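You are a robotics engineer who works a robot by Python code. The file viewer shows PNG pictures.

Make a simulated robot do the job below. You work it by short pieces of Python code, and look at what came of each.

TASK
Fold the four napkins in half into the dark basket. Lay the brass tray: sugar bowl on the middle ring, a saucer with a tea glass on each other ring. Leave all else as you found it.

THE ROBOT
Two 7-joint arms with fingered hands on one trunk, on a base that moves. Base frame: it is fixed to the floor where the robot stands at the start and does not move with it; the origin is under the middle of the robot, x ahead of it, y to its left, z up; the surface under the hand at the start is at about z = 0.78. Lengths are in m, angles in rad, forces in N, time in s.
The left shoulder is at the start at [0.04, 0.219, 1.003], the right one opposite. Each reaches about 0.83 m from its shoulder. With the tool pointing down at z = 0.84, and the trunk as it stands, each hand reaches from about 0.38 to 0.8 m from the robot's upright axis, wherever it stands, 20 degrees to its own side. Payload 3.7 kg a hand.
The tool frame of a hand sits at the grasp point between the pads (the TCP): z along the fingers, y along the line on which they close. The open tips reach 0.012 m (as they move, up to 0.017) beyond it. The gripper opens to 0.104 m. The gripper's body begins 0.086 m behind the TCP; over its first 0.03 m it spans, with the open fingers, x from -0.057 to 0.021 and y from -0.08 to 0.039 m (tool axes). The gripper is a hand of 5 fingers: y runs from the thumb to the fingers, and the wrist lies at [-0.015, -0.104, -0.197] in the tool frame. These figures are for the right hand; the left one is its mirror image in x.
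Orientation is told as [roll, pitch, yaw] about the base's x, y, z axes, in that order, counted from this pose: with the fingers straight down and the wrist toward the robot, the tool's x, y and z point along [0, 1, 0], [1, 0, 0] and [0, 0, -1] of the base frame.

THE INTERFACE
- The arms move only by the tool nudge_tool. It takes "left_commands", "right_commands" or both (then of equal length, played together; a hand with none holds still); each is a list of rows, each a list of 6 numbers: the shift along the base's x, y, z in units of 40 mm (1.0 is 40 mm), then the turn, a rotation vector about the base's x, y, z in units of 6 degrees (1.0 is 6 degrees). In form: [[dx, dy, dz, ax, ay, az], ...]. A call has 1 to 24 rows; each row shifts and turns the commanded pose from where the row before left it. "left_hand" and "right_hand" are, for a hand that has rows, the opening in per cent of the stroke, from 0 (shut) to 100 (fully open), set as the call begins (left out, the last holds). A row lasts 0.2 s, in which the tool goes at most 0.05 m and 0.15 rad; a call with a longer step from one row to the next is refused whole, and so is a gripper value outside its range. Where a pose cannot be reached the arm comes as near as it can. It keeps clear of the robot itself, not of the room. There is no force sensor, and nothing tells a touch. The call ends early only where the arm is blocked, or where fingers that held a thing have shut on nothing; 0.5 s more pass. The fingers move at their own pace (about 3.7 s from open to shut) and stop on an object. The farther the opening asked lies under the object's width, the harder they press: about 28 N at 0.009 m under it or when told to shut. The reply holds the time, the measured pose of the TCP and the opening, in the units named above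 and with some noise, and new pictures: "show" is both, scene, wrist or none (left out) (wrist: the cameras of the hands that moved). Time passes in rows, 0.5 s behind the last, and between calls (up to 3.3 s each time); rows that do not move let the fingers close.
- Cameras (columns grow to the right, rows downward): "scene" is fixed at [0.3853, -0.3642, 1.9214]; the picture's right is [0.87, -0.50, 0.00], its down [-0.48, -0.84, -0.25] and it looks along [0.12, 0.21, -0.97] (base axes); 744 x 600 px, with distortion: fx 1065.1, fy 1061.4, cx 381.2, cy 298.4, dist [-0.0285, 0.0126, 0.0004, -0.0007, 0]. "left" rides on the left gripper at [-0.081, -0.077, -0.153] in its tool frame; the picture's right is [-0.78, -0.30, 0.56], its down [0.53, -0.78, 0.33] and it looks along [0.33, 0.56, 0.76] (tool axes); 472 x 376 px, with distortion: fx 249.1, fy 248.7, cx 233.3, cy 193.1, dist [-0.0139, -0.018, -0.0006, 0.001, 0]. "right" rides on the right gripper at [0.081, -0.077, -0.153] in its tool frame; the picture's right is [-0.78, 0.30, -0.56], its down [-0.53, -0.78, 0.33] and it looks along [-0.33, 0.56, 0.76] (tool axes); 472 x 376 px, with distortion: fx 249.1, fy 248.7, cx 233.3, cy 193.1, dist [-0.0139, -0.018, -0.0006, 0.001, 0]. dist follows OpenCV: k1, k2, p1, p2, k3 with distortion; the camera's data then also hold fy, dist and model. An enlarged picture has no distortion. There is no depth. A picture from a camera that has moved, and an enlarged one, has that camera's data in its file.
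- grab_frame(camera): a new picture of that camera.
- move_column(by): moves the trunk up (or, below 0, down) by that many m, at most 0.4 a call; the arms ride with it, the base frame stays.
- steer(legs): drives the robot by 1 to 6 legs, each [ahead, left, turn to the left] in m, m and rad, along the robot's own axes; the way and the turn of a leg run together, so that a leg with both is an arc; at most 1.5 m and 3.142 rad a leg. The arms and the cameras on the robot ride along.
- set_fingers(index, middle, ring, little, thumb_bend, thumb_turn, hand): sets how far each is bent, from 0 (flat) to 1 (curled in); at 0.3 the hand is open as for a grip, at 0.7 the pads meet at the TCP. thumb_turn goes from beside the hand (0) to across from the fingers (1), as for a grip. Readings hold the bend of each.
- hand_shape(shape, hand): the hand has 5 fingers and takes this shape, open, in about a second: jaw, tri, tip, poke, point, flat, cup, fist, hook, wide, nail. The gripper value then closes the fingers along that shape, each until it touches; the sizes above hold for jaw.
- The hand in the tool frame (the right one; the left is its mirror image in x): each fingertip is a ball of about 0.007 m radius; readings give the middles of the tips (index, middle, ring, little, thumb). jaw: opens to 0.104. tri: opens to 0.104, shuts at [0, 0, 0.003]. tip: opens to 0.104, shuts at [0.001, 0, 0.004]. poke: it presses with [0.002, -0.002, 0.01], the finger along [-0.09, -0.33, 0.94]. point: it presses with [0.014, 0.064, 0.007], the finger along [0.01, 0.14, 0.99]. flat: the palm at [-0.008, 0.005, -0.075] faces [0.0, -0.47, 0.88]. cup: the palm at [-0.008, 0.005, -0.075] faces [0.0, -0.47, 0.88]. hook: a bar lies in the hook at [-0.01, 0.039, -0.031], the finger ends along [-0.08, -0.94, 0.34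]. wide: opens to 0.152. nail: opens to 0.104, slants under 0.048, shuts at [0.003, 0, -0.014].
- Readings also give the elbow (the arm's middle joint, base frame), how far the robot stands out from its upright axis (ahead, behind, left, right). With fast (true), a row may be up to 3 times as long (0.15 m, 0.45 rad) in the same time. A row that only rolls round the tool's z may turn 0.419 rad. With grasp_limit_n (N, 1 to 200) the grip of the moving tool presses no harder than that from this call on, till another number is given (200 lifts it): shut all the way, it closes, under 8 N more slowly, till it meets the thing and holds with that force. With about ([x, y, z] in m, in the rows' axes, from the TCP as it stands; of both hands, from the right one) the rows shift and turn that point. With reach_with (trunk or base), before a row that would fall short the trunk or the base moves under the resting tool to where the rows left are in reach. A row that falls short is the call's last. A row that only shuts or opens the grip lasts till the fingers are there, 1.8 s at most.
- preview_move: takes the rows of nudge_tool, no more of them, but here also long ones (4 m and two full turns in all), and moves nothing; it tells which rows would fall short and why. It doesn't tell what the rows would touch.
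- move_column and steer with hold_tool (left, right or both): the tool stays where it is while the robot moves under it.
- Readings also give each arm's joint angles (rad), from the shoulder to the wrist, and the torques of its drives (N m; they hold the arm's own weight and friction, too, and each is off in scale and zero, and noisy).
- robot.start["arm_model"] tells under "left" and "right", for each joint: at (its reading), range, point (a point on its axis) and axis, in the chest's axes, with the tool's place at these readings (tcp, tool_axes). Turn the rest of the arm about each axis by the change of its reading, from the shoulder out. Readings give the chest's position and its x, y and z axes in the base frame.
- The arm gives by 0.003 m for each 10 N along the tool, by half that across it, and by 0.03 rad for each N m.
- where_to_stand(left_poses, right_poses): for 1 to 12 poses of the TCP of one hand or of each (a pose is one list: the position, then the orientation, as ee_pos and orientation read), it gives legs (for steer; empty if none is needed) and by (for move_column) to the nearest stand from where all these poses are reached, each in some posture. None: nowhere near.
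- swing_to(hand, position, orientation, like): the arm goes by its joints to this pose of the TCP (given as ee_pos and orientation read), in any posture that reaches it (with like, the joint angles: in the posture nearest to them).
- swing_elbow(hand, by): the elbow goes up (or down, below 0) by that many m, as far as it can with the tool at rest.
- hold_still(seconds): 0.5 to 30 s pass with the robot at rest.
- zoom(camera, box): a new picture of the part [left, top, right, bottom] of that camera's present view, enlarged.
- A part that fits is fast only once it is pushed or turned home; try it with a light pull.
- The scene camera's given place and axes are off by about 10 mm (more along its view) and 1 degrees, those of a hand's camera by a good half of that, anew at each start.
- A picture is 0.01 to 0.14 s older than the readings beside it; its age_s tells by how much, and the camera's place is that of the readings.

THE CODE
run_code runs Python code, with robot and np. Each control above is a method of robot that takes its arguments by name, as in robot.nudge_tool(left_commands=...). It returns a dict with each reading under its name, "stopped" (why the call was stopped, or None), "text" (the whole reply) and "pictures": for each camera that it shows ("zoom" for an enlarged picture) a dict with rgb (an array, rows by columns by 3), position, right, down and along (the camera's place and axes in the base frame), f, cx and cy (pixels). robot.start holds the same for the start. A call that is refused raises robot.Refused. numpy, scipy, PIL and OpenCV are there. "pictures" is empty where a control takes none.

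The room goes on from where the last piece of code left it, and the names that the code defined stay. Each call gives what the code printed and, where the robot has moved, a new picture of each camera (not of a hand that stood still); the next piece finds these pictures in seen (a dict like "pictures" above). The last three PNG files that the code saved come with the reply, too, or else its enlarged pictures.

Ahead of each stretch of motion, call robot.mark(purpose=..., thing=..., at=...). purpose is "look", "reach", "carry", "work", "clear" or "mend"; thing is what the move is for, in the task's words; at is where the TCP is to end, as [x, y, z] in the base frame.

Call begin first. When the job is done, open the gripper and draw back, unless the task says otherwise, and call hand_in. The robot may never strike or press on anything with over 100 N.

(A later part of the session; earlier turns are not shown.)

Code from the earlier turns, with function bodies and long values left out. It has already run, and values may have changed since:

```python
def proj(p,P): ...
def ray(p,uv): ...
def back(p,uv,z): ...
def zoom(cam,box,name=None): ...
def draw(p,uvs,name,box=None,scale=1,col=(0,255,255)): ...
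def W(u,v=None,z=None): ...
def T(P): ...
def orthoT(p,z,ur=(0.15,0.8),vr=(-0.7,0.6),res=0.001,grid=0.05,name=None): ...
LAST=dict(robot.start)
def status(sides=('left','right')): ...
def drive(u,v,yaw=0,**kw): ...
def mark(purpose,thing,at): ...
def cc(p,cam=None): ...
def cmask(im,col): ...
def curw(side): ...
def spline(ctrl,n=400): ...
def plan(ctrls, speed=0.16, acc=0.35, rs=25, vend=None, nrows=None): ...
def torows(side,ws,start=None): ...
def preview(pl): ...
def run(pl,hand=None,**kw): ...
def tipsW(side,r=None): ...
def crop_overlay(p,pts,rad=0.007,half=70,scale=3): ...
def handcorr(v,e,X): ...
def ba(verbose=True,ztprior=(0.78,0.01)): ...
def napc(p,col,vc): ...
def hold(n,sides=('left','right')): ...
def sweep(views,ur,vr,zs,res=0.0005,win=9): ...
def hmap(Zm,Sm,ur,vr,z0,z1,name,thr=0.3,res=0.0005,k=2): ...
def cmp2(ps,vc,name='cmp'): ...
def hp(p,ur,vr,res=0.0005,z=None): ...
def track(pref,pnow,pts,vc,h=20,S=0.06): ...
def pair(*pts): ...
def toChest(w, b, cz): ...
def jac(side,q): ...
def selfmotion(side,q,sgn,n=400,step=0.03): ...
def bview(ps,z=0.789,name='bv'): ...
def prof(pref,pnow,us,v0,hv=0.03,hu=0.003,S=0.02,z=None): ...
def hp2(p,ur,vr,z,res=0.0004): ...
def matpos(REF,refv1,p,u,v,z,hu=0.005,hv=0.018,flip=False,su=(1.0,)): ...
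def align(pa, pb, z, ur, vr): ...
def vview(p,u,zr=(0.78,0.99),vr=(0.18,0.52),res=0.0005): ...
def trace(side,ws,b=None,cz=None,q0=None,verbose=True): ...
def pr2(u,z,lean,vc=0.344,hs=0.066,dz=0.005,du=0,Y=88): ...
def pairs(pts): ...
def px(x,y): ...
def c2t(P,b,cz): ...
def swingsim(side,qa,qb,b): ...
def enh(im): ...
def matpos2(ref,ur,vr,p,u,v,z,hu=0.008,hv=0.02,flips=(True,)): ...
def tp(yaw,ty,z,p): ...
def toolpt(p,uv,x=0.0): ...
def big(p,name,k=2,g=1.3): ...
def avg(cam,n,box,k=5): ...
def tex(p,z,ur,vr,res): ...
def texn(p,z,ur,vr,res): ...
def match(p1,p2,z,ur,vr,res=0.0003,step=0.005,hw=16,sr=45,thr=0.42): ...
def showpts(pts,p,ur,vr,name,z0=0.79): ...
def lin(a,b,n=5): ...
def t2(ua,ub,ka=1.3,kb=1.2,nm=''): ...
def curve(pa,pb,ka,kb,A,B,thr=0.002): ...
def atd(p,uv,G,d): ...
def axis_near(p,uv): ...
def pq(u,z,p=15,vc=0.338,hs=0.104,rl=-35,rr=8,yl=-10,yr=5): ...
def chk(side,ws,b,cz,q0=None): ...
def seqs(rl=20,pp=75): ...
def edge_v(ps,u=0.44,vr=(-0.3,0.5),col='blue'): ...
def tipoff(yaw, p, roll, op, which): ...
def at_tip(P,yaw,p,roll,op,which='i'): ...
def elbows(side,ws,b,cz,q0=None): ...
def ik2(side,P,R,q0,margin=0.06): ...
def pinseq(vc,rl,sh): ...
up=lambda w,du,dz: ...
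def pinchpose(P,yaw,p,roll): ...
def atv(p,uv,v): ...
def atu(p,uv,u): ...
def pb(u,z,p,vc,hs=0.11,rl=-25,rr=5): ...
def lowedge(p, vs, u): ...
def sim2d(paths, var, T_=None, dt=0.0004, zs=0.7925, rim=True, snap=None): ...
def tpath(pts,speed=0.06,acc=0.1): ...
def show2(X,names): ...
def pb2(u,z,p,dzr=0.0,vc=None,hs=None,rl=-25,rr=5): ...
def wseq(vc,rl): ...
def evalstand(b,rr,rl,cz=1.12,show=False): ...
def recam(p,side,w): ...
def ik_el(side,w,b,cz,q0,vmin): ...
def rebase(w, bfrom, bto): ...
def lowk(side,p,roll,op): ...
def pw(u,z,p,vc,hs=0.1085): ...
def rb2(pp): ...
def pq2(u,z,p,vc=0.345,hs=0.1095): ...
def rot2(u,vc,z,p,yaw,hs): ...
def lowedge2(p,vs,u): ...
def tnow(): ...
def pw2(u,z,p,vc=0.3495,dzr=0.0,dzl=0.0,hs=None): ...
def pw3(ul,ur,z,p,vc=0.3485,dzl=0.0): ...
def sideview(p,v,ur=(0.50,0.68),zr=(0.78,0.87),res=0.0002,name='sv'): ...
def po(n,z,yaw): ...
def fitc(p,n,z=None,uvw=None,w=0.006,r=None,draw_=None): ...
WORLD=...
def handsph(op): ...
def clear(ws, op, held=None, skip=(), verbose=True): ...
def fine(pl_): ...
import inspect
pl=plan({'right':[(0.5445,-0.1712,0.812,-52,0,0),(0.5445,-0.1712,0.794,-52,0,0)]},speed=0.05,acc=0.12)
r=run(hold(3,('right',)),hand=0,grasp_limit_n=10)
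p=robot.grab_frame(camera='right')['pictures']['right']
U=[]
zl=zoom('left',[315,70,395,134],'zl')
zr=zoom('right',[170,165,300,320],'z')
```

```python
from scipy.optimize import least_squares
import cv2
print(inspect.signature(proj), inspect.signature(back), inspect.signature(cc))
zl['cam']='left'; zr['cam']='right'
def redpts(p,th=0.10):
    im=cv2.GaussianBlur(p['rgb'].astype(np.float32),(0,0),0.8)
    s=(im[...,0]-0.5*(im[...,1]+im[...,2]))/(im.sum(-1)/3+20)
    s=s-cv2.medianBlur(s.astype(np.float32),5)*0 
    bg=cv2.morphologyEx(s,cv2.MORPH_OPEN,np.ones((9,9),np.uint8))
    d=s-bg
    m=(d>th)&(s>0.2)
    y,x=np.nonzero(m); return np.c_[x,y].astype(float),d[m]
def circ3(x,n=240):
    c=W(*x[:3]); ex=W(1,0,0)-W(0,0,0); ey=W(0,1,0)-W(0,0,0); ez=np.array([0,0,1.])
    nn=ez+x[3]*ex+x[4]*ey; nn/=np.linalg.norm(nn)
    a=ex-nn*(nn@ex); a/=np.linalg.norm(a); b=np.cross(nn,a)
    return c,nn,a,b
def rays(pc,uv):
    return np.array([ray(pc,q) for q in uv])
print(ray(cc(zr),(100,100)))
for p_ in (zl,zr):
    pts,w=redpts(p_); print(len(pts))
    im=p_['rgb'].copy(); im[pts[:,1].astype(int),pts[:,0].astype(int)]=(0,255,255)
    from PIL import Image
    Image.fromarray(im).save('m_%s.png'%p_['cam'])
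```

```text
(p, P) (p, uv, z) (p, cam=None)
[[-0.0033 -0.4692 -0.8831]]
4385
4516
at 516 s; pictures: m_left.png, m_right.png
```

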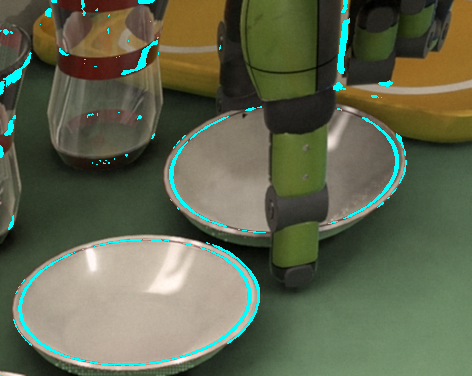

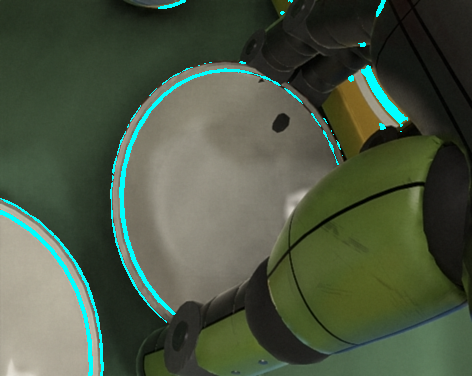

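```python
def redpts(p,th=0.16):
    im=cv2.GaussianBlur(p['rgb'].astype(np.float32),(0,0),0.7)
    s=(im[...,0]-0.5*(im[...,1]+im[...,2]))/(im.sum(-1)/3+20)
    bg=cv2.morphologyEx(s,cv2.MORPH_OPEN,np.ones((9,9),np.uint8))
    d=s-bg
    gmin=cv2.erode((im[...,0]-im[...,1]),np.ones((5,5),np.uint8))
    m=(d>th)&(s>0.25)&(gmin>-3)&(im[...,1]<im[...,2]*1.35+3)
    y,x=np.nonzero(m); return np.c_[x,y].astype(float),d[m]
def saucerfit(p,x0,r=0.0385,free=(0,1,2,3,4),gate=0.006,name=None,fr=False):
    pc=cc(p); pts,w=redpts(p); D=np.asarray(ray(pc,pts)).reshape(-1,3); o=np.array(pc['position'])
    x=np.array(list(x0)+[r],float); free=list(free)+([5] if fr else [])
    def res(y,D):
        xx=x.copy(); xx[free]=y
        c,nn,a,b=circ3(xx); t=((c-o)@nn)/(D@nn); Q=o+D*t[:,None]
        return np.linalg.norm(Q-c,axis=1)-xx[5]
    for g in (gate,gate*0.6,0.002,0.0012):
        m=np.abs(res(x[free],D))<g
        s=least_squares(res,x[free],args=(D[m],),loss='soft_l1',f_scale=0.0005,x_scale=[0.001 if i in (0,1,2,5) else 0.03 for i in free]); x[free]=s.x
    if name:
        im=p['rgb'].copy(); im[pts[m,1].astype(int),pts[m,0].astype(int)]=(0,255,255); Image.fromarray(im).save(name+'.png')
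    return np.round(x,4),int(m.sum()),round(float(np.sqrt(np.mean(s.fun**2)))*1000,2)
z3=zoom('right',[0,230,190,376]); z3['cam']='right'
print('S3 right',saucerfit(z3,(0.5412,-0.0733,0.797,0,0),free=(0,1,3,4),fr=True))
print('S3 left',saucerfit(zl,(0.5412,-0.075,0.797,0,0),free=(0,1,3,4),fr=True,gate=0.01))
print('S4 right',saucerfit(zr,(0.542,-0.169,0.800,-0.08,0.1),name='a'))
print('S4 left',saucerfit(zl,(0.542,-0.172,0.800,-0.08,0.1),name='b',gate=0.012))
```

```text
S3 right (array([ 0.5411, -0.0739,  0.797 ,  0.004 , -0.0093,  0.0395]), 4105, 0.26)
S3 left (array([ 0.5427, -0.0784,  0.797 ,  0.0033,  0.0051,  0.0392]), 536, 0.25)
S4 right (array([ 0.5414, -0.1676,  0.8024, -0.0455,  0.0841,  0.0385]), 1217, 0.27)
S4 left (array([ 0.538 , -0.1655,  0.8055, -0.0519,  0.0996,  0.0385]), 559, 0.29)
at 516 s; pictures: a.png, b.png
```

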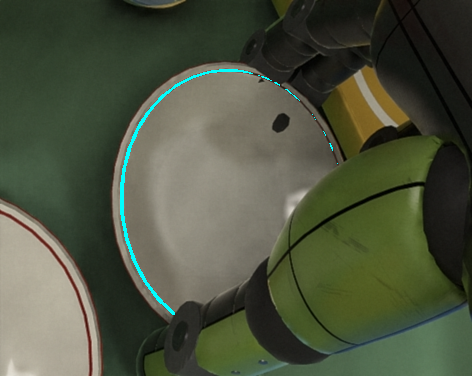

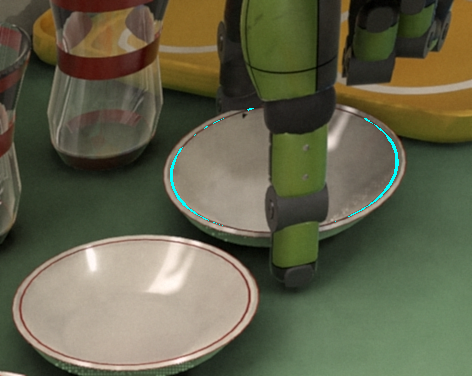

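```python
print('S4 right',saucerfit(zr,(0.542,-0.169,0.800,-0.05,0.09),r=0.0394))
mark('carry','saucer',(0.657,-0.517,0.80))
pl=plan({'right':[(0.5445,-0.1712,0.805,-52,0,0),(0.543,-0.173,0.822,-52,0,0)]},speed=0.05,acc=0.12)
r=run(pl)
status(('right',))
print(LAST['right_fingertips'])
zr=zoom('right',[170,165,300,320],'z'); zr['cam']='right'
print('S4 right',saucerfit(zr,(0.540,-0.170,0.828,-0.05,0.09),r=0.0394))
zl=zoom('left',[315,60,395,124],'zl')
```

```text
S4 right (array([ 0.5409, -0.17  ,  0.799 , -0.0455,  0.0841,  0.0394]), 1217, 0.28)
t 517.4 stopped None base [ 0.0308  0.0427 -0.175 ] chest z 1.1194
  right [ 0.5425 -0.1738  0.8213] ypr [-51.7   0.2  -0.2] open 0.0739 meas-cmd mm [-0.5 -0.8 -0.7] 
     q [1.435, 0.648, -1.721, 1.785, 0.846, -1.693, 2.087] tau [20.55, -0.28, 6.12, 1.47, -0.62, -0.28, 0.06] elbow [ 0.33 -0.36  1.08]
[[0.0081, 0.035, 0.0046], [-0.0093, 0.0318, 0.0038], [-0.0245, -0.004, -0.0662], [-0.0378, -0.0057, -0.0714], [0.0, -0.0514, 0.0042]]
S4 right (array([ 0.5391, -0.1722,  0.8261, -0.0338,  0.0948,  0.0394]), 1238, 0.29)
at 517 s; pictures: scene, right, z.png, zl.png
```

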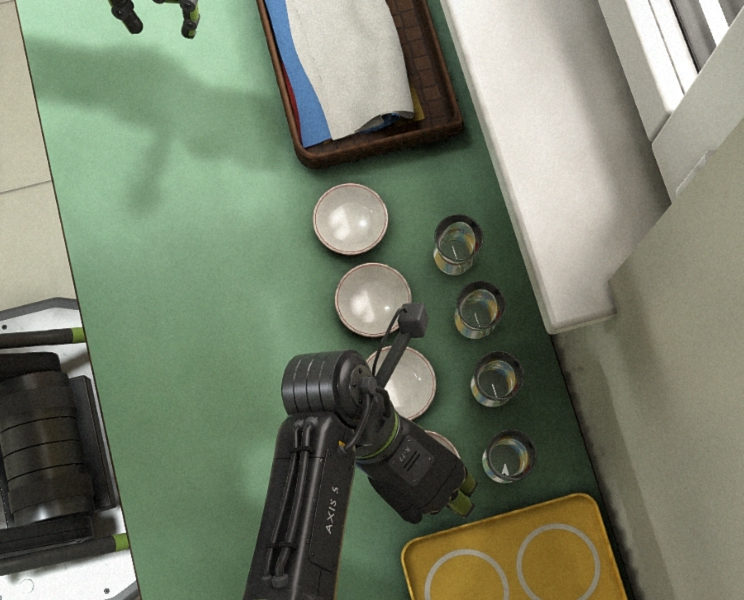

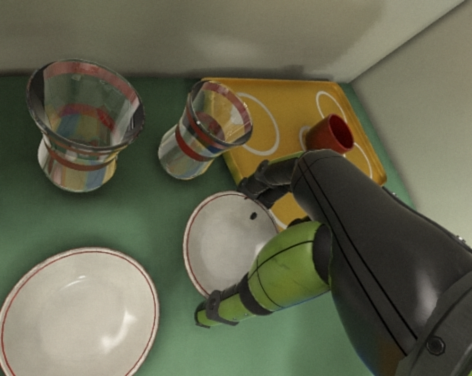

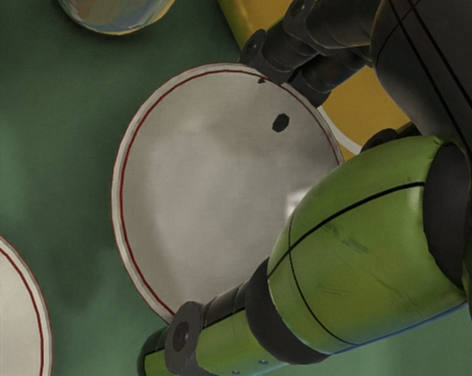

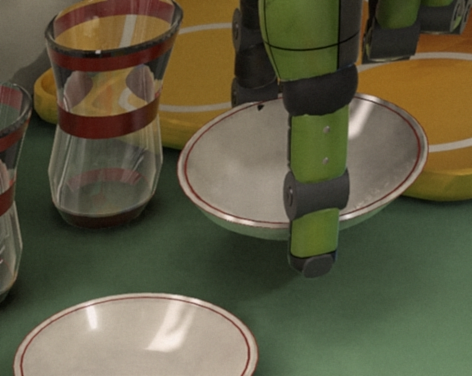

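```python
S4held=WORLD.pop('S4')
pl=plan({'right':[(0.538,-0.185,0.865,-52,0,0),(0.55,-0.30,0.878,-52,0,0),(0.61,-0.45,0.878,-52,0,0),(0.656,-0.515,0.868,-52,0,0),(0.657,-0.517,0.826,-52,0,0)]},speed=0.16,acc=0.3)
print(len(pl['right']),clear(fine(pl),0.085,held=(0.045,0.014),verbose=False))
r=preview(pl); print('every row' in r['text'])
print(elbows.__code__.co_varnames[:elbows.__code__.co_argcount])
try: print(elbows(pl))
except Exception as e: print(e)
```

```text
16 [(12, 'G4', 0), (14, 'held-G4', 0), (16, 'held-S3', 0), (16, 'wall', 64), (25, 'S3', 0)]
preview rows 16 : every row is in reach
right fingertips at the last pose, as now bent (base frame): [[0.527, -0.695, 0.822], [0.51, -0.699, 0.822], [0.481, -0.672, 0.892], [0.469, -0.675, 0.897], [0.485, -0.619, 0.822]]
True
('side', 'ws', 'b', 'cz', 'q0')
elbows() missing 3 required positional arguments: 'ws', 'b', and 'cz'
at 517 s; pictures: scene
```

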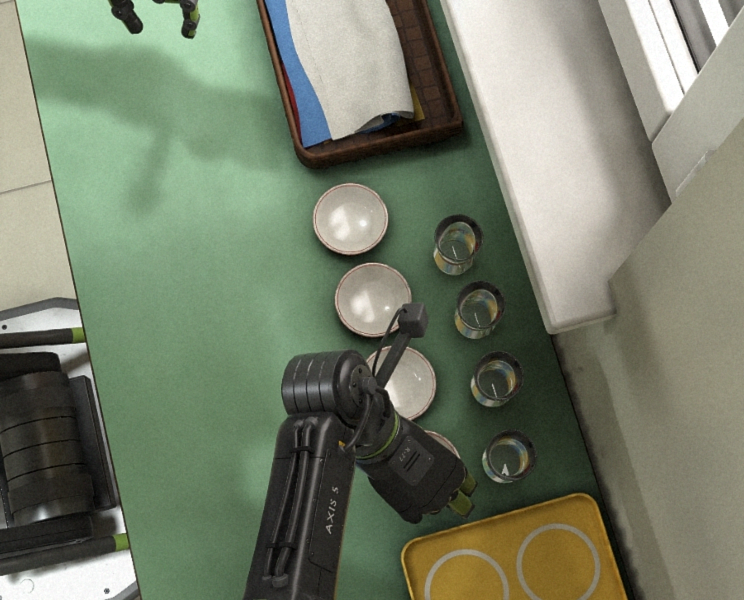

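```python
r=run(pl)
status(('right',))
print(LAST['right_fingertips'])
p=robot.grab_frame(camera='right')['pictures']['right']; p['cam']='right'
U=[]
print('R4',fitc(p,'R4',z=0.785,uvw=(0.657,-0.517),w=0.005,draw_=U))
print('R5',fitc(p,'R5',z=0.785,uvw=(0.557,-0.517),w=0.005,draw_=U))
print('B',fitc(p,'B',z=0.8285,uvw=(0.6065,-0.4105),w=0.005,draw_=U))
draw(p,U,'d')
zr=zoom('right',[150,150,320,320],'z'); zr['cam']='right'
print('S4 right',saucerfit(zr,(0.654,-0.515,0.831,-0.04,0.09),r=0.0394))
orthoT(cc(p),0.785,(0.48,0.74),(-0.62,-0.40),0.0004,0.02,'o')
```

```text
t 521.7 stopped None base [ 0.0308  0.0427 -0.175 ] chest z 1.1217
  right [ 0.6567 -0.5174  0.8265] ypr [-52.1   0.4  -0.1] open 0.0713 meas-cmd mm [-0.3 -0.4  0.5] 
     q [1.403, 0.84, -1.628, 0.773, 1.045, -0.977, 1.073] tau [20.96, 0.99, 4.24, -0.57, -0.59, 0.43, 0.1] elbow [ 0.29 -0.4   1.08]
[[0.0081, 0.035, 0.0046], [-0.0093, 0.0318, 0.0038], [-0.0245, -0.004, -0.0662], [-0.0378, -0.0057, -0.0714], [0.0006, -0.0514, 0.0027]]
R4 [ 0.658  -0.5177  0.0436 62.    ]
R5 [ 0.5584 -0.5184  0.0437 42.    ]
numpy/_core/fromnumeric.py:3860: RuntimeWarning: Mean of empty slice.
  return _methods._mean(a, axis=axis, dtype=dtype,
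numpy/_core/_methods.py:144: RuntimeWarning: invalid value encountered in divide
  ret = ret.dtype.type(ret / rcount)
Traceback (most recent call last):
  File "code307", line 8, in <module>
    print('B',fitc(p,'B',z=0.8285,uvw=(0.6065,-0.4105),w=0.005,draw_=U))
              ~~~~^^^^^^^^^^^^^^^^^^^^^^^^^^^^^^^^^^^^^^^^^^^^^^^^^^^^^
  File "code290", line 4, in fitc
    o=circfit(cc(p),list(W(*(uvw if uvw is not None else OBJ[n]),z)),z,r,geo[n[0]][2],w=w)
  File "code6", line 23, in circfit
    q=E[rng.choice(len(E),3,replace=False),:2]
        ~~~~~~~~~~^^^^^^^^^^^^^^^^^^^^^^^^
ValueError: a must be a positive integer unless no samples are taken
at 522 s; pictures: scene, right
```

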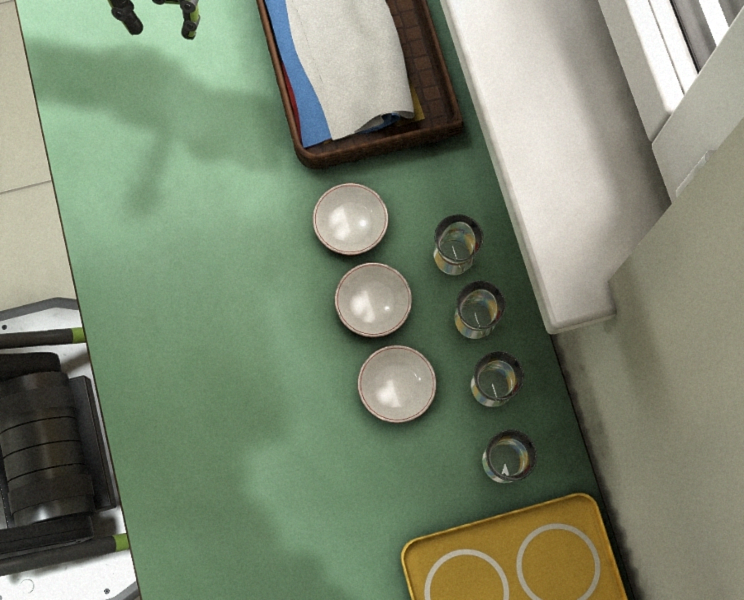

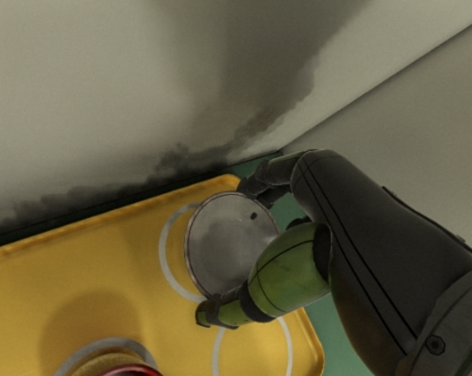

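```python
draw(p,U,'d')
zr=zoom('right',[150,150,320,320],'z'); zr['cam']='right'
print('S4 right',saucerfit(zr,(0.654,-0.515,0.831,-0.04,0.09),r=0.0394))
orthoT(cc(p),0.785,(0.48,0.74),(-0.62,-0.40),0.0004,0.02,'o')
for uv in [(232,175),(238,180),(312,340),(322,360),(215,178),(100,212)]:
    print(uv,np.round(T(np.ravel(back(cc(p),uv,0.795))),4))
```

```text
S4 right (array([ 0.6528, -0.5162,  0.8317, -0.0291,  0.0813,  0.0394]), 756, 0.27)
(232, 175) [ 0.7116 -0.572   0.795 ]
(238, 180) [ 0.7048 -0.5765  0.795 ]
(312, 340) [ 0.5331 -0.575   0.795 ]
(322, 360) [ 0.5114 -0.5758  0.795 ]
(215, 178) [ 0.7139 -0.5509  0.795 ]
(100, 212) [ 0.7156 -0.4477  0.795 ]
at 522 s; pictures: d.png, z.png, o.png
```

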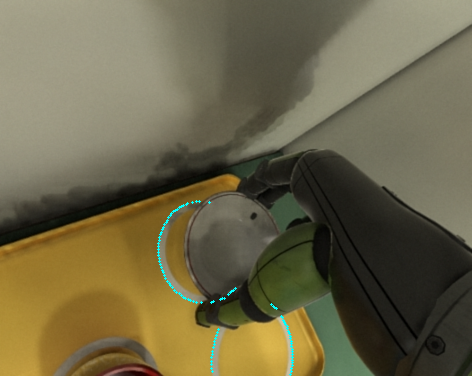

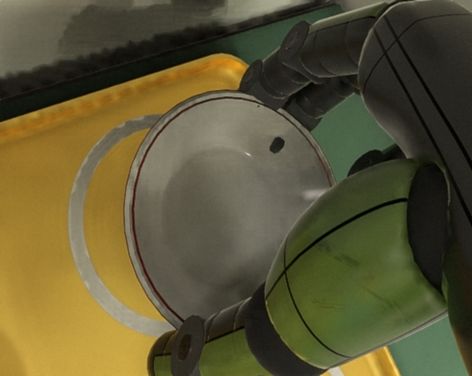

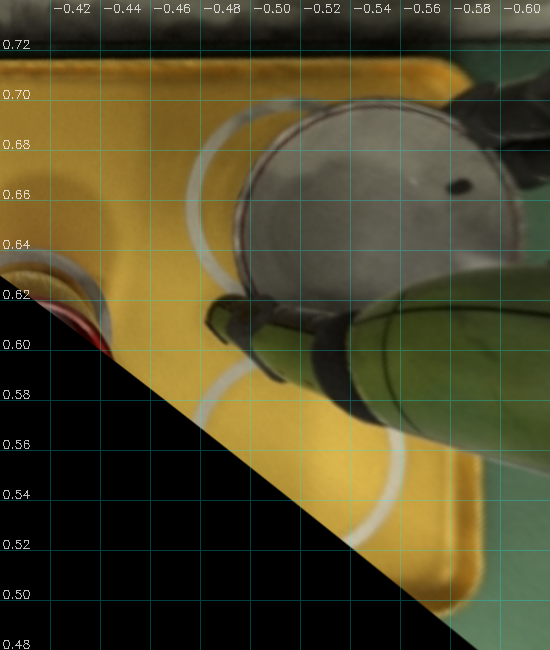

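```python
mark('carry','saucer',(0.6608,-0.5175,0.798))
pl=plan({'right':[(0.6608,-0.5175,0.812,-52,0,0),(0.6608,-0.5175,0.7978,-52,0,0)]},speed=0.04,acc=0.1)
print(clear(fine(pl),0.09,verbose=False))
r=run(pl)
status(('right',))
print(LAST['right_fingertips'])
zr=zoom('right',[150,150,320,320],'z'); zr['cam']='right'
print('S4 right',saucerfit(zr,(0.657,-0.516,0.803,-0.03,0.08),r=0.0394))
```

```text
[(11, 'wall', 24), (18, 'B', 24), (201, 'G4', 24), (272, 'G3', 24), (279, 'sill', 0)]
t 523.3 stopped None base [ 0.0308  0.0426 -0.175 ] chest z 1.1217
  right [ 0.6601 -0.518   0.7975] ypr [-52.1   0.4  -0.1] open 0.0722 meas-cmd mm [-0.7 -0.5 -0.3] 
     q [1.344, 0.785, -1.613, 0.672, 1.052, -0.915, 1.056] tau [21.49, 1.45, 3.52, -0.62, -0.61, 0.47, 0.1] elbow [ 0.3  -0.39  1.07]
[[0.0081, 0.035, 0.0046], [-0.0088, 0.0308, 0.0042], [-0.0245, -0.004, -0.0662], [-0.0378, -0.0057, -0.0714], [0.0008, -0.0518, 0.0039]]
S4 right (array([ 0.6563, -0.5161,  0.8034, -0.0258,  0.0805,  0.0394]), 634, 0.25)
at 523 s; pictures: scene, right, z.png
```

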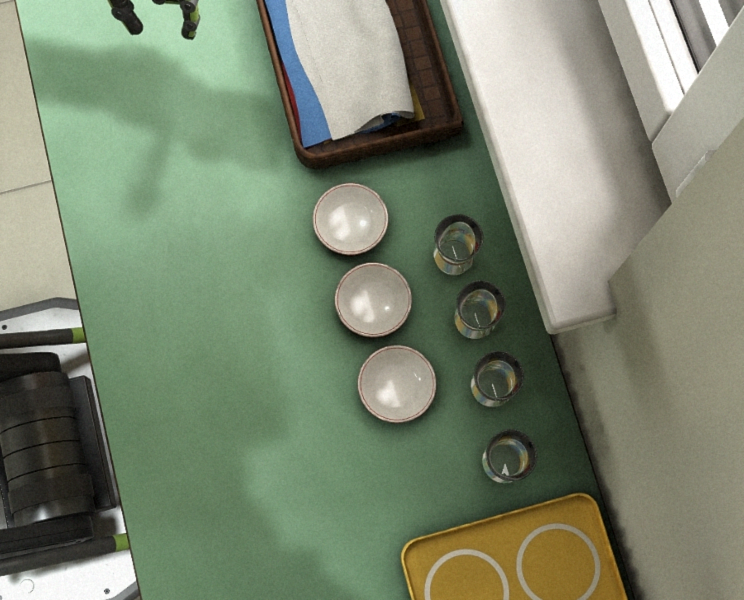

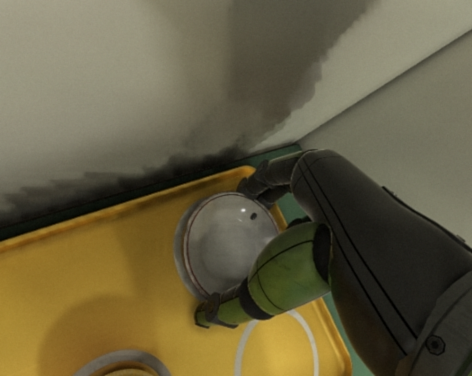

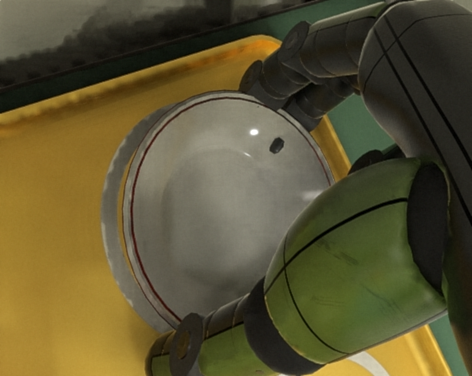

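```python
mark('clear','saucer',(0.66,-0.5175,0.84))
r=run(hold(2,('right',)),hand=88)
status(('right',))
print(LAST['right_fingertips'])
zr=zoom('right',[150,150,320,320],'z'); zr['cam']='right'
print('S4 right',saucerfit(zr,(0.657,-0.517,0.802,0,0),r=0.0394))
```

```text
t 524.8 stopped None base [ 0.0308  0.0427 -0.175 ] chest z 1.1217
  right [ 0.6602 -0.5177  0.7979] ypr [-52.1   0.4  -0.1] open 0.0935 meas-cmd mm [-0.6 -0.2  0.1] 
     q [1.344, 0.785, -1.613, 0.672, 1.052, -0.915, 1.058] tau [21.46, 1.85, 3.36, -0.4, -0.53, 0.41, 0.09] elbow [ 0.3  -0.39  1.07]
[[0.0093, 0.0527, 0.0033], [-0.0081, 0.0533, 0.0037], [-0.0254, -0.0065, -0.0569], [-0.0356, -0.0078, -0.0621], [-0.0003, -0.0545, 0.0032]]
S4 right (array([ 0.6728, -0.4418,  0.9705,  4.2638, -0.3784,  0.0394]), 445, 0.0)
at 525 s; pictures: scene, right, z.png
```

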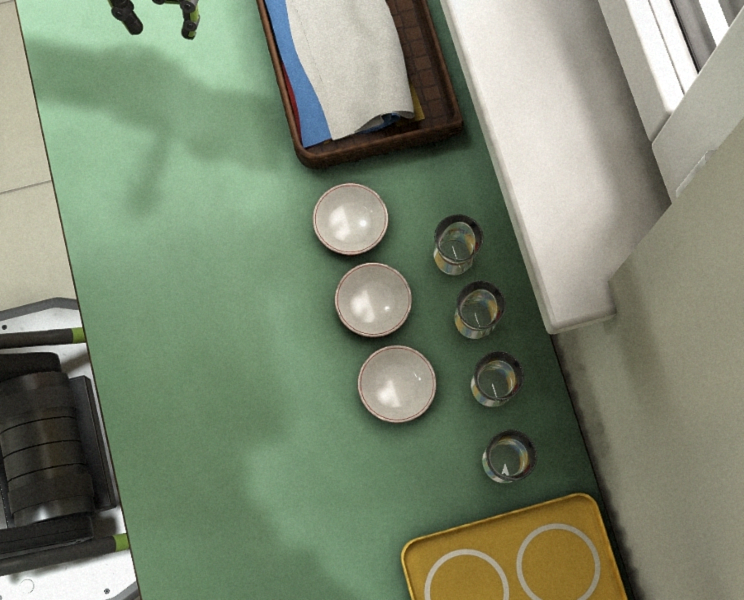

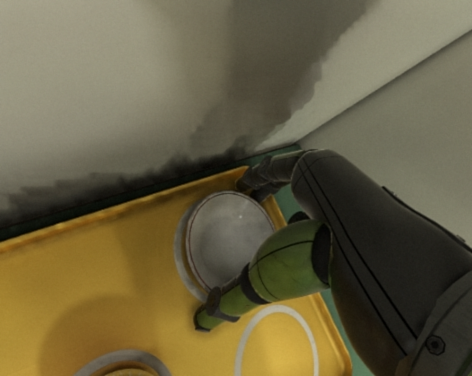

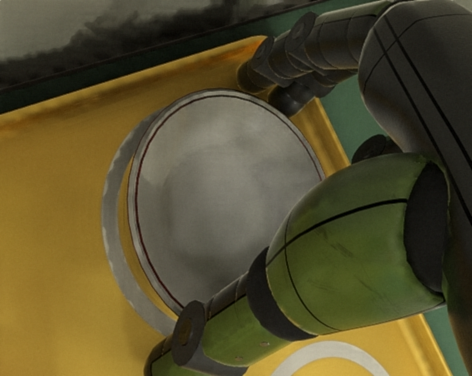

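```python
print('S4 right',saucerfit(zr,(0.657,-0.517,0.801,0,0),r=0.0394,free=(0,1,2)))
p=robot.grab_frame(camera='right')['pictures']['right']; p['cam']='right'
print('R4',fitc(p,'R4',z=0.785,uvw=(0.657,-0.517),w=0.004))
print('S',fitc(p,'S4',z=0.802,uvw=(0.657,-0.517),w=0.004))
WORLD['S4']=(0.657,-0.5175,0.042,0.803)
pl=plan({'right':[(0.660,-0.5175,0.825,-52,0,0),(0.655,-0.51,0.875,-52,0,0),(0.57,-0.38,0.885,-52,0,0),(0.525,-0.22,0.885,-52,0,0),(0.538,-0.08,0.875,-52,0,0),(0.5412,-0.0738,0.828,-52,0,0)]},speed=0.22,acc=0.35)
print(len(pl['right']),clear(fine(pl),0.097,skip=('S4',),verbose=False))
r=preview(pl); print('every row' in r['text'])
```

```text
S4 right (array([ 0.6584, -0.5188,  0.8007,  0.    ,  0.    ,  0.0394]), 445, 0.2)
R4 [ 0.6578 -0.5172  0.0434 62.    ]
S [ 0.6584 -0.5176  0.0416 67.    ]
16 [(9, 'wall', 0), (17, 'B', 0), (17, 'G3', 64), (22, 'S3', 64), (23, 'G4', 50)]
preview rows 16 : every row is in reach
right fingertips at the last pose, as now bent (base frame): [[0.534, -0.253, 0.825], [0.518, -0.26, 0.824], [0.479, -0.212, 0.885], [0.469, -0.215, 0.89], [0.483, -0.158, 0.825]]
True
at 525 s; pictures: scene
```

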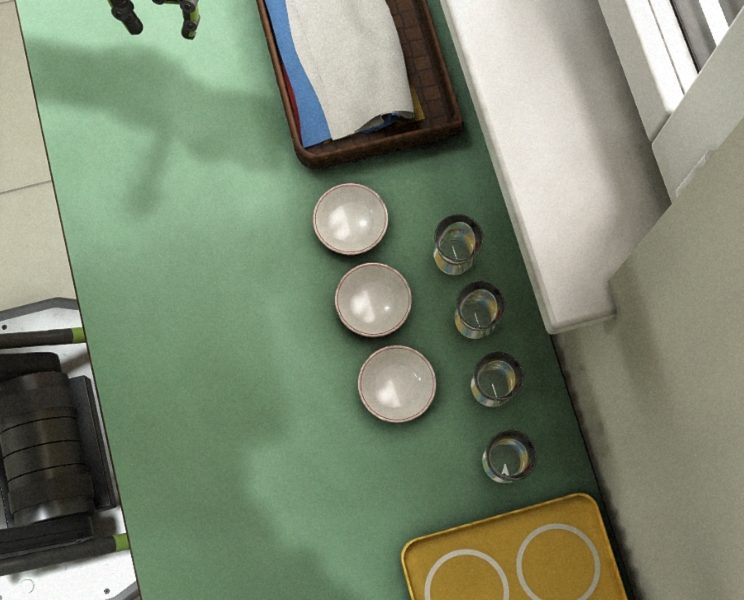

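```python
mark('reach','saucer',(0.5412,-0.0735,0.795))
pl=plan({'right':[(0.660,-0.5175,0.825,-52,0,0),(0.655,-0.51,0.875,-52,0,0),(0.57,-0.38,0.885,-52,0,0),(0.525,-0.22,0.885,-51,0,0),(0.538,-0.08,0.875,-50,0,0),(0.5412,-0.0738,0.826,-50,0,0)]},speed=0.22,acc=0.35)
print(len(pl['right']),clear(fine(pl),0.094,skip=('S4',),verbose=False))
r=run(pl)
status(('right',))
p=robot.grab_frame(camera='right')['pictures']['right']; p['cam']='right'
U=[]
print('S3',fitc(p,'S3',uvw=(0.5412,-0.0735),draw_=U))
print('S2',fitc(p,'S2',uvw=(0.54,0.0235),draw_=U))
print('G3',fitc(p,'G3',uvw=(0.6387,-0.1025),draw_=U))
draw(p,U,'d')
```

```text
16 [(10, 'wall', 0), (15, 'G3', 64), (17, 'B', 0), (20, 'S3', 64), (23, 'G4', 50)]
t 529.3 stopped None base [ 0.0308  0.0427 -0.175 ] chest z 1.12
  right [ 0.5409 -0.0747  0.8265] ypr [-50.1   0.2  -0.2] open 0.092 meas-cmd mm [-0.3 -0.9  0.5] 
     q [1.436, 0.379, -1.709, 1.679, 0.899, -1.784, 2.182] tau [21.06, -0.06, 5.7, 1.53, -0.7, -0.17, 0.04] elbow [ 0.37 -0.28  1.08]
S3 [ 0.5411 -0.0729  0.0415 95.    ]
S2 [ 0.5405  0.0235  0.0418 80.    ]
G3 [ 0.6377 -0.0999  0.0249 56.    ]
at 529 s; pictures: scene, right, d.png
```

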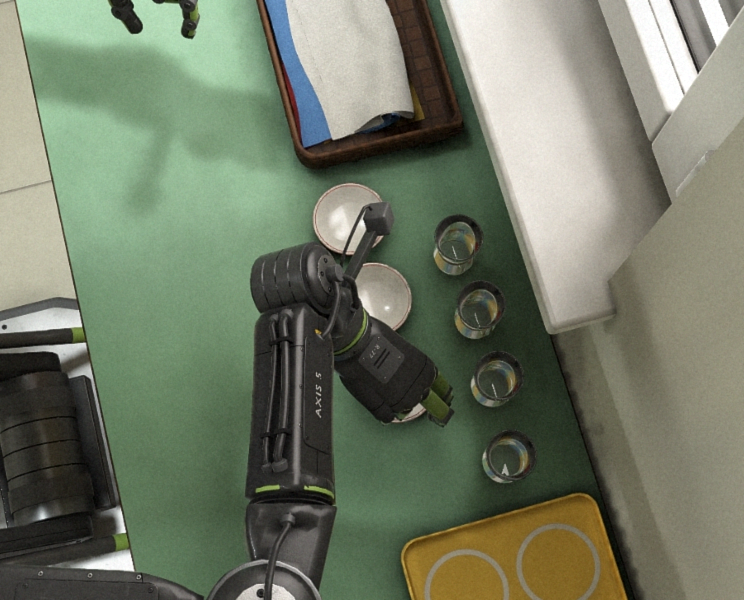

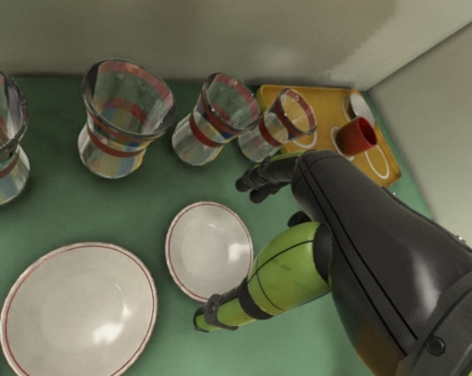

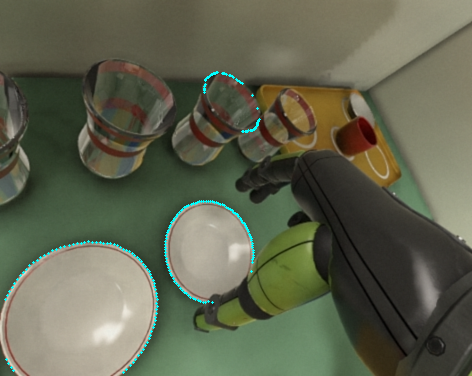

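```python
def pick_saucer(n,u,v,yaw,zt=0.7948):
    mark('reach','saucer',(u,v,zt))
    pl=plan({'right':[(u,v,0.811,yaw,0,0),(u,v,zt,yaw,0,0)]},speed=0.05,acc=0.12)
    c=clear(fine(pl),0.097,skip=(n,),verbose=False); print(c)
    assert c[0][0]>5
    r=run(pl,hand=94); assert r['stopped'] is None, r['stopped']
    p=robot.grab_frame(camera='right')['pictures']['right']; p['cam']='right'
    f=fitc(p,n,uvw=(u,v)); print('before closing',f)
    assert np.hypot(f[0]-u,f[1]-v)<0.004
    r=run(hold(3,('right',)),hand=0,grasp_limit_n=10); print(r['stopped'])
    status(('right',)); print(LAST['right_fingertips'])
    zr=zoom('right',[150,150,320,320],'z'); zr['cam']='right'
    print('held',saucerfit(zr,(u-0.003,v+0.001,0.799,-0.04,0.08),r=0.0394))
WORLD['S2']=(0.5405,0.0235,0.042,0.7985)
pick_saucer('S3',0.5408,-0.0727,-50)
```

```text
[(13, 'S2', 24), (15, 'G3', 0), (41, 'G4', 0), (60, 'G2', 24), (87, 'sill', 0)]
before closing [ 0.5413 -0.0729  0.0414 76.    ]
None
t 532.8 stopped None base [ 0.0308  0.0426 -0.175 ] chest z 1.12
  right [ 0.541  -0.0734  0.7949] ypr [-50.1   0.2  -0.1] open 0.0733 meas-cmd mm [ 0.2 -0.7  0.1] 
     q [1.379, 0.363, -1.733, 1.639, 0.846, -1.742, 2.196] tau [20.99, -0.39, 5.88, 1.53, -0.66, -0.28, 0.04] elbow [ 0.37 -0.27  1.06]
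[[0.0098, 0.0465, 0.0038], [-0.0088, 0.0415, 0.0039], [-0.0242, -0.0067, -0.0626], [-0.0355, -0.0084, -0.0686], [0.001, -0.0428, 0.0028]]
held (array([ 0.543 , -0.0766,  0.7988,  0.0563,  0.0575,  0.0394]), 883, 0.28)
at 533 s; pictures: scene, right, z.png
```

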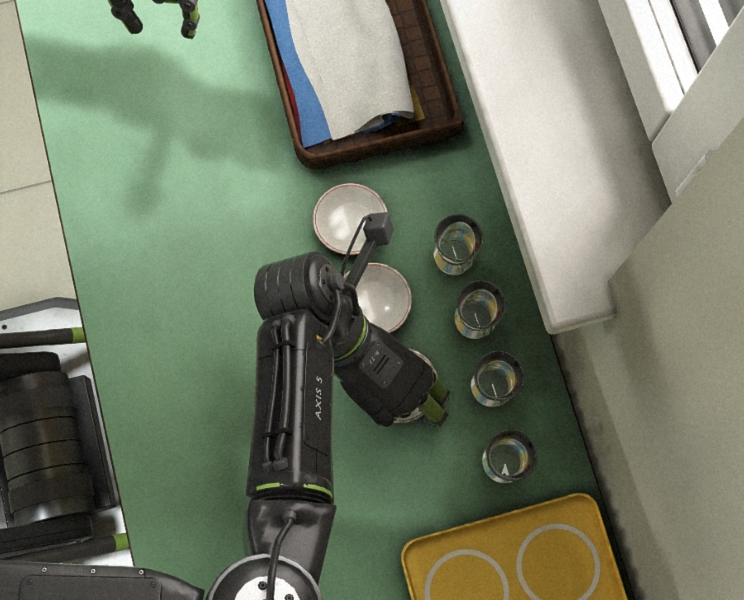

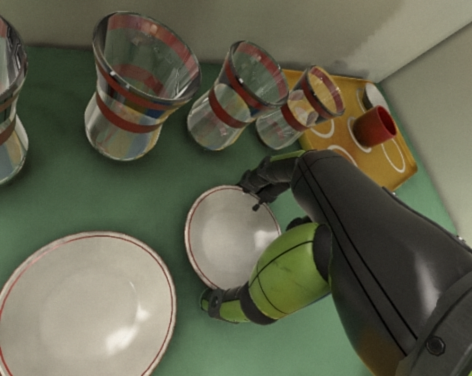

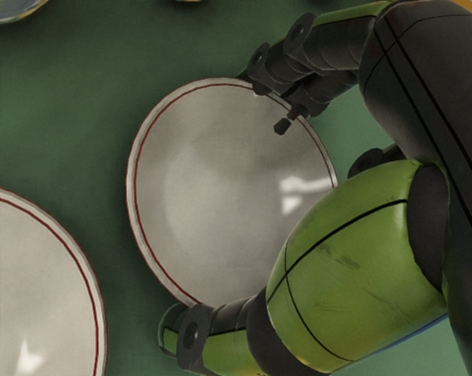

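```python
mark('carry','saucer',(0.557,-0.517,0.80))
pl=plan({'right':[(0.5408,-0.0727,0.805,-50,0,0),(0.539,-0.076,0.820,-50,0,0)]},speed=0.05,acc=0.12)
r=run(pl)
status(('right',))
print(LAST['right_fingertips'])
zr=zoom('right',[150,150,320,320],'z'); zr['cam']='right'
print('held',saucerfit(zr,(0.541,-0.080,0.824,0.05,0.05),r=0.0394))
zl=zoom('left',[290,80,370,144],'zl')
```

```text
t 534.1 stopped None base [ 0.0308  0.0426 -0.175 ] chest z 1.12
  right [ 0.5388 -0.0765  0.82  ] ypr [-50.1   0.2  -0.1] open 0.0733 meas-cmd mm [-0.2 -0.5  0. ] 
     q [1.414, 0.386, -1.7, 1.684, 0.876, -1.785, 2.182] tau [21.17, -0.32, 5.77, 1.4, -0.6, -0.34, 0.02] elbow [ 0.37 -0.28  1.07]
[[0.0098, 0.0465, 0.0038], [-0.0092, 0.0417, 0.0036], [-0.0253, -0.0049, -0.0657], [-0.0367, -0.0048, -0.0708], [0.001, -0.0428, 0.0028]]
held (array([ 0.541 , -0.0799,  0.8238,  0.0668,  0.069 ,  0.0394]), 889, 0.28)
at 534 s; pictures: scene, right, z.png, zl.png
```

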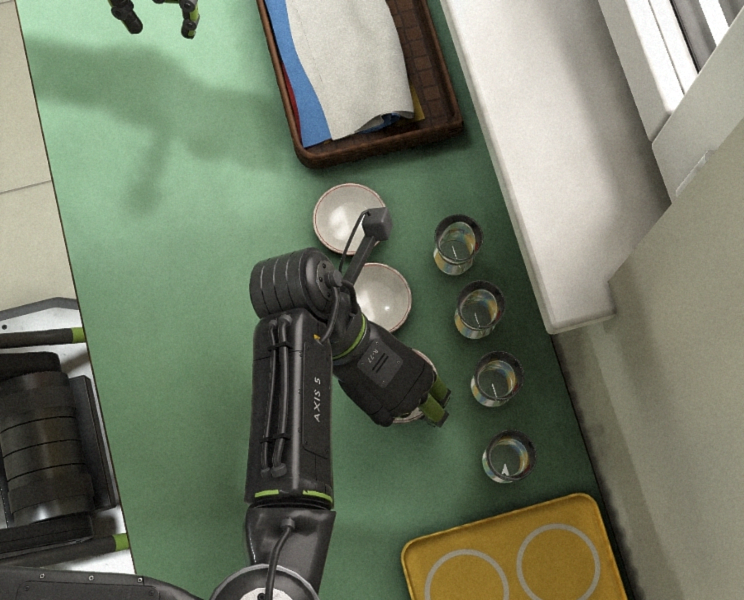

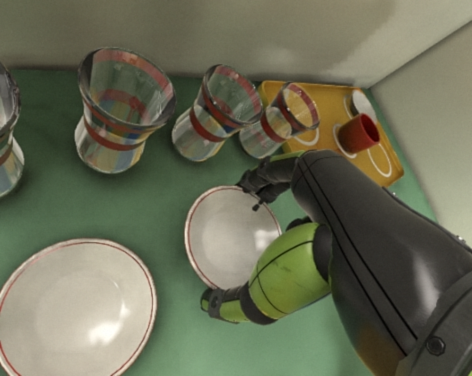

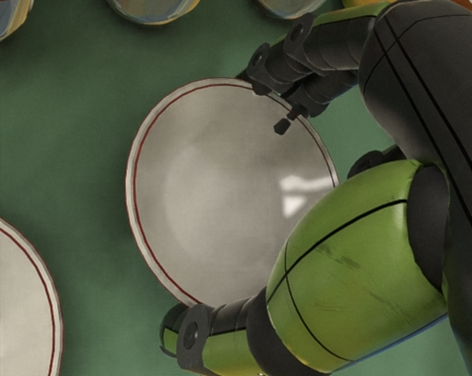

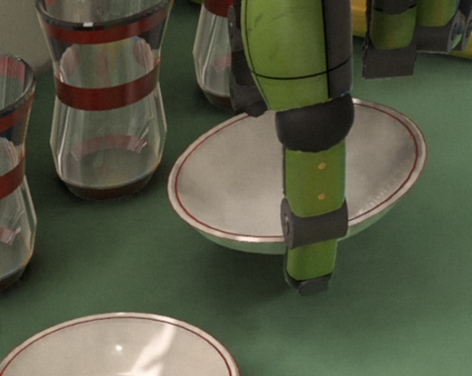

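```python
WORLD.pop('S3'); WORLD['G3']=(0.638,-0.101,0.025,0.861); WORLD['G4']=(0.6263,-0.181,0.025,0.861)
pl=plan({'right':[(0.528,-0.09,0.85,-50,0,0),(0.515,-0.19,0.865,-50,0,0),(0.525,-0.38,0.868,-52,0,0),(0.555,-0.508,0.862,-52,0,0),(0.557,-0.5135,0.824,-52,0,0)]},speed=0.18,acc=0.3)
c=clear(fine(pl),0.08,held=(0.046,0.016),verbose=False); print(len(pl['right']),c)
r=preview(pl); assert 'every row' in r['text'] and c[0][0]>8
r=run(pl)
status(('right',))
print(LAST['right_fingertips'])
p=robot.grab_frame(camera='right')['pictures']['right']; p['cam']='right'
U=[]
print('R5',fitc(p,'R5',z=0.785,uvw=(0.558,-0.518),w=0.005,draw_=U))
print('S4',fitc(p,'S4',z=0.802,uvw=(0.658,-0.5176),w=0.004,draw_=U))
draw(p,U,'d')
zr=zoom('right',[150,150,320,320],'z'); zr['cam']='right'
print('held',saucerfit(zr,(0.559,-0.517,0.828,0.06,0.06),r=0.0394))
```

```text
16 [(13, 'held-S2', 0), (13, 'held-S4', 64), (18, 'held-B', 50), (20, 'G3', 0), (25, 'S4', 64)]
preview rows 16 : every row is in reach
right fingertips at the last pose, as now bent (base frame): [[0.437, -0.677, 0.82], [0.418, -0.679, 0.82], [0.385, -0.644, 0.89], [0.374, -0.647, 0.895], [0.393, -0.599, 0.821]]
t 538.3 stopped None base [ 0.0308  0.0426 -0.175 ] chest z 1.12
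  right [ 0.5567 -0.5135  0.8242] ypr [-52.    0.3   0.2] open 0.073 meas-cmd mm [-0.3 -0.   0.2] 
     q [1.471, 1.216, -1.759, 1.395, 0.922, -1.051, 1.358] tau [16.39, 1.47, 6.51, 0.0, -0.78, 0.19, 0.1] elbow [ 0.2  -0.47  1.1 ]
[[0.0098, 0.0465, 0.0038], [-0.0092, 0.0417, 0.0036], [-0.0253, -0.0049, -0.0657], [-0.0367, -0.0048, -0.0708], [0.001, -0.0428, 0.0028]]
R5 [ 0.5572 -0.5193  0.0448 59.    ]
S4 [  0.6585  -0.5175   0.0416 105.    ]
held (array([ 0.5585, -0.5166,  0.8293,  0.0939,  0.0798,  0.0394]), 763, 0.26)
at 538 s; pictures: scene, right, d.png, z.png
```

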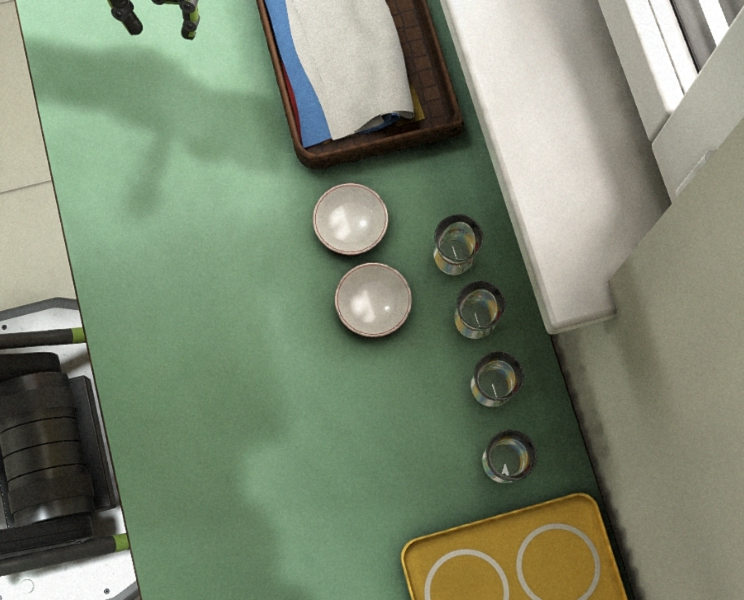

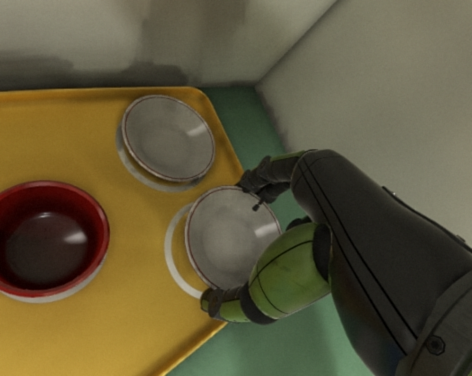

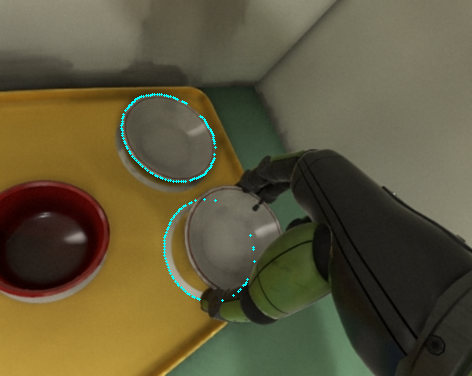

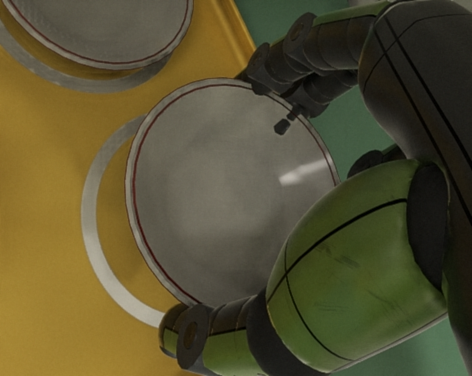

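```python
def put_saucer(u,v,yaw,ring,zt=0.7982):
    mark('carry','saucer',(u,v,zt))
    pl=plan({'right':[(u,v,0.811,yaw,0,0),(u,v,zt,yaw,0,0)]},speed=0.04,acc=0.1)
    c=clear(fine(pl),0.093,verbose=False); print(c); assert c[0][0]>4
    r=run(pl); assert r['stopped'] is None, r['stopped']
    status(('right',))
    zr=zoom('right',[150,150,320,320]); zr['cam']='right'
    f=saucerfit(zr,(ring[0],ring[1],0.803,0.0,0.05),r=0.0394); print('down',f)
    mark('clear','saucer',(u,v,0.84))
    r=run(hold(2,('right',)),hand=88)
    print(LAST['right_fingertips'])
    zr=zoom('right',[150,150,320,320],'z'); zr['cam']='right'
    print('free',saucerfit(zr,(ring[0],ring[1],0.801,0,0),r=0.0394,free=(0,1,2)))
put_saucer(0.5577,-0.5137,-52,(0.558,-0.518))
```

```text
[(16, 'S4', 24), (61, 'B', 24), (113, 'wall', 24), (199, 'G4', 24), (274, 'G3', 24)]
t 539.8 stopped None base [ 0.0308  0.0426 -0.175 ] chest z 1.12
  right [ 0.5579 -0.5147  0.7989] ypr [-52.    0.2   0.2] open 0.073 meas-cmd mm [ 0.2 -1.   0.7] 
     q [1.414, 1.19, -1.766, 1.354, 0.902, -0.997, 1.393] tau [15.43, 1.55, 5.87, 0.28, -0.69, 0.27, 0.1] elbow [ 0.2  -0.47  1.1 ]
down (array([ 0.5596, -0.5174,  0.8031,  0.0642,  0.055 ,  0.0394]), 724, 0.25)
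[[0.0094, 0.0529, 0.0043], [-0.0093, 0.0533, 0.0052], [-0.0245, -0.006, -0.057], [-0.0361, -0.0097, -0.062], [-0.0004, -0.0539, 0.0026]]
free (array([ 0.5592, -0.5174,  0.8005,  0.    ,  0.    ,  0.0394]), 744, 0.25)
at 541 s; pictures: scene, right, z.png
```

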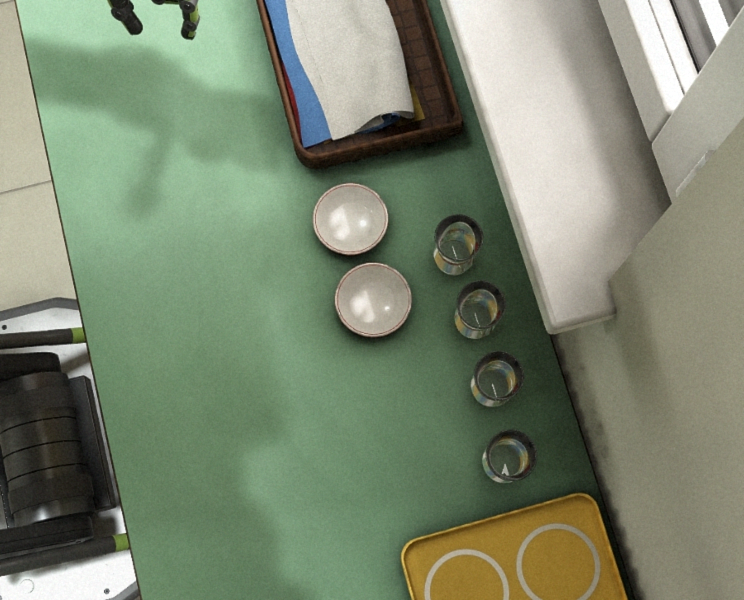

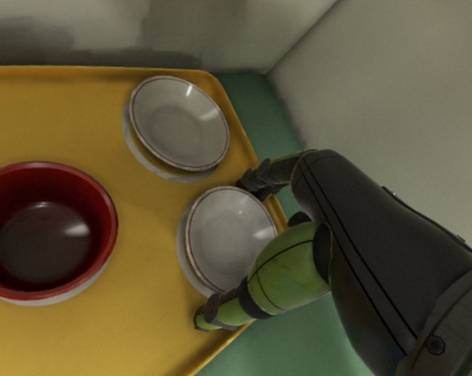

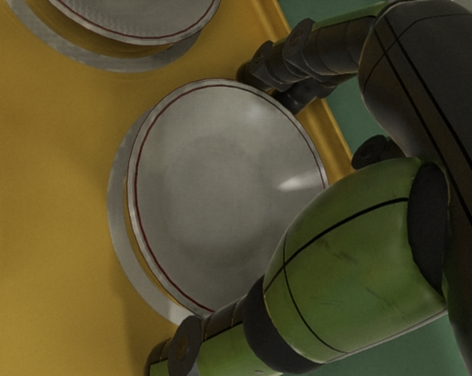

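```python
WORLD['S3']=(0.559,-0.5175,0.042,0.803)
mark('reach','saucer',(0.5405,0.0235,0.795))
pl=plan({'right':[(0.559,-0.5155,0.82,-52,0,0),(0.553,-0.505,0.868,-52,0,0),(0.52,-0.37,0.878,-52,0,0),(0.51,-0.13,0.878,-50,0,0),(0.536,0.018,0.872,-48,0,0),(0.5405,0.0235,0.826,-48,0,0)]},speed=0.24,acc=0.35)
c=clear(fine(pl),0.094,skip=('S3',),verbose=False); print(len(pl['right']),c)
r=preview(pl); assert 'every row' in r['text'] and c[0][0]>8
r=run(pl)
status(('right',))
p=robot.grab_frame(camera='right')['pictures']['right']; p['cam']='right'
U=[]
print('S2',fitc(p,'S2',uvw=(0.5405,0.0235),draw_=U))
print('S1',fitc(p,'S1',uvw=(0.54,0.1195),draw_=U))
print('G2',fitc(p,'G2',uvw=(0.641,-0.0255),draw_=U))
print('G1',fitc(p,'G1',uvw=(0.64,0.0495),draw_=U))
draw(p,U,'d')
```

```text
17 [(16, 'S4', 0), (18, 'G2', 68), (20, 'S2', 68), (27, 'S1', 68), (37, 'B', 23)]
preview rows 17 : every row is in reach
right fingertips at the last pose, as now bent (base frame): [[0.561, -0.156, 0.822], [0.545, -0.164, 0.821], [0.504, -0.119, 0.883], [0.492, -0.122, 0.888], [0.504, -0.065, 0.823]]
t 546.1 stopped None base [ 0.0308  0.0427 -0.175 ] chest z 1.1194
  right [0.5398 0.0232 0.8259] ypr [-47.7   0.1  -0.2] open 0.0937 meas-cmd mm [-0.7 -0.3 -0.1] 
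     q [1.545, 0.073, -1.852, 1.468, 1.073, -1.702, 2.269] tau [21.58, 0.31, 5.52, 0.52, -0.65, -0.37, 0.09] elbow [ 0.39 -0.18  1.11]
S2 [ 0.5397  0.0242  0.0414 94.    ]
S1 [ 0.5392  0.1205  0.0417 86.    ]
G2 [ 0.6413 -0.0223  0.0237 48.    ]
G1 [ 0.6401  0.0509  0.0235 79.    ]
at 546 s; pictures: scene, right, d.png
```

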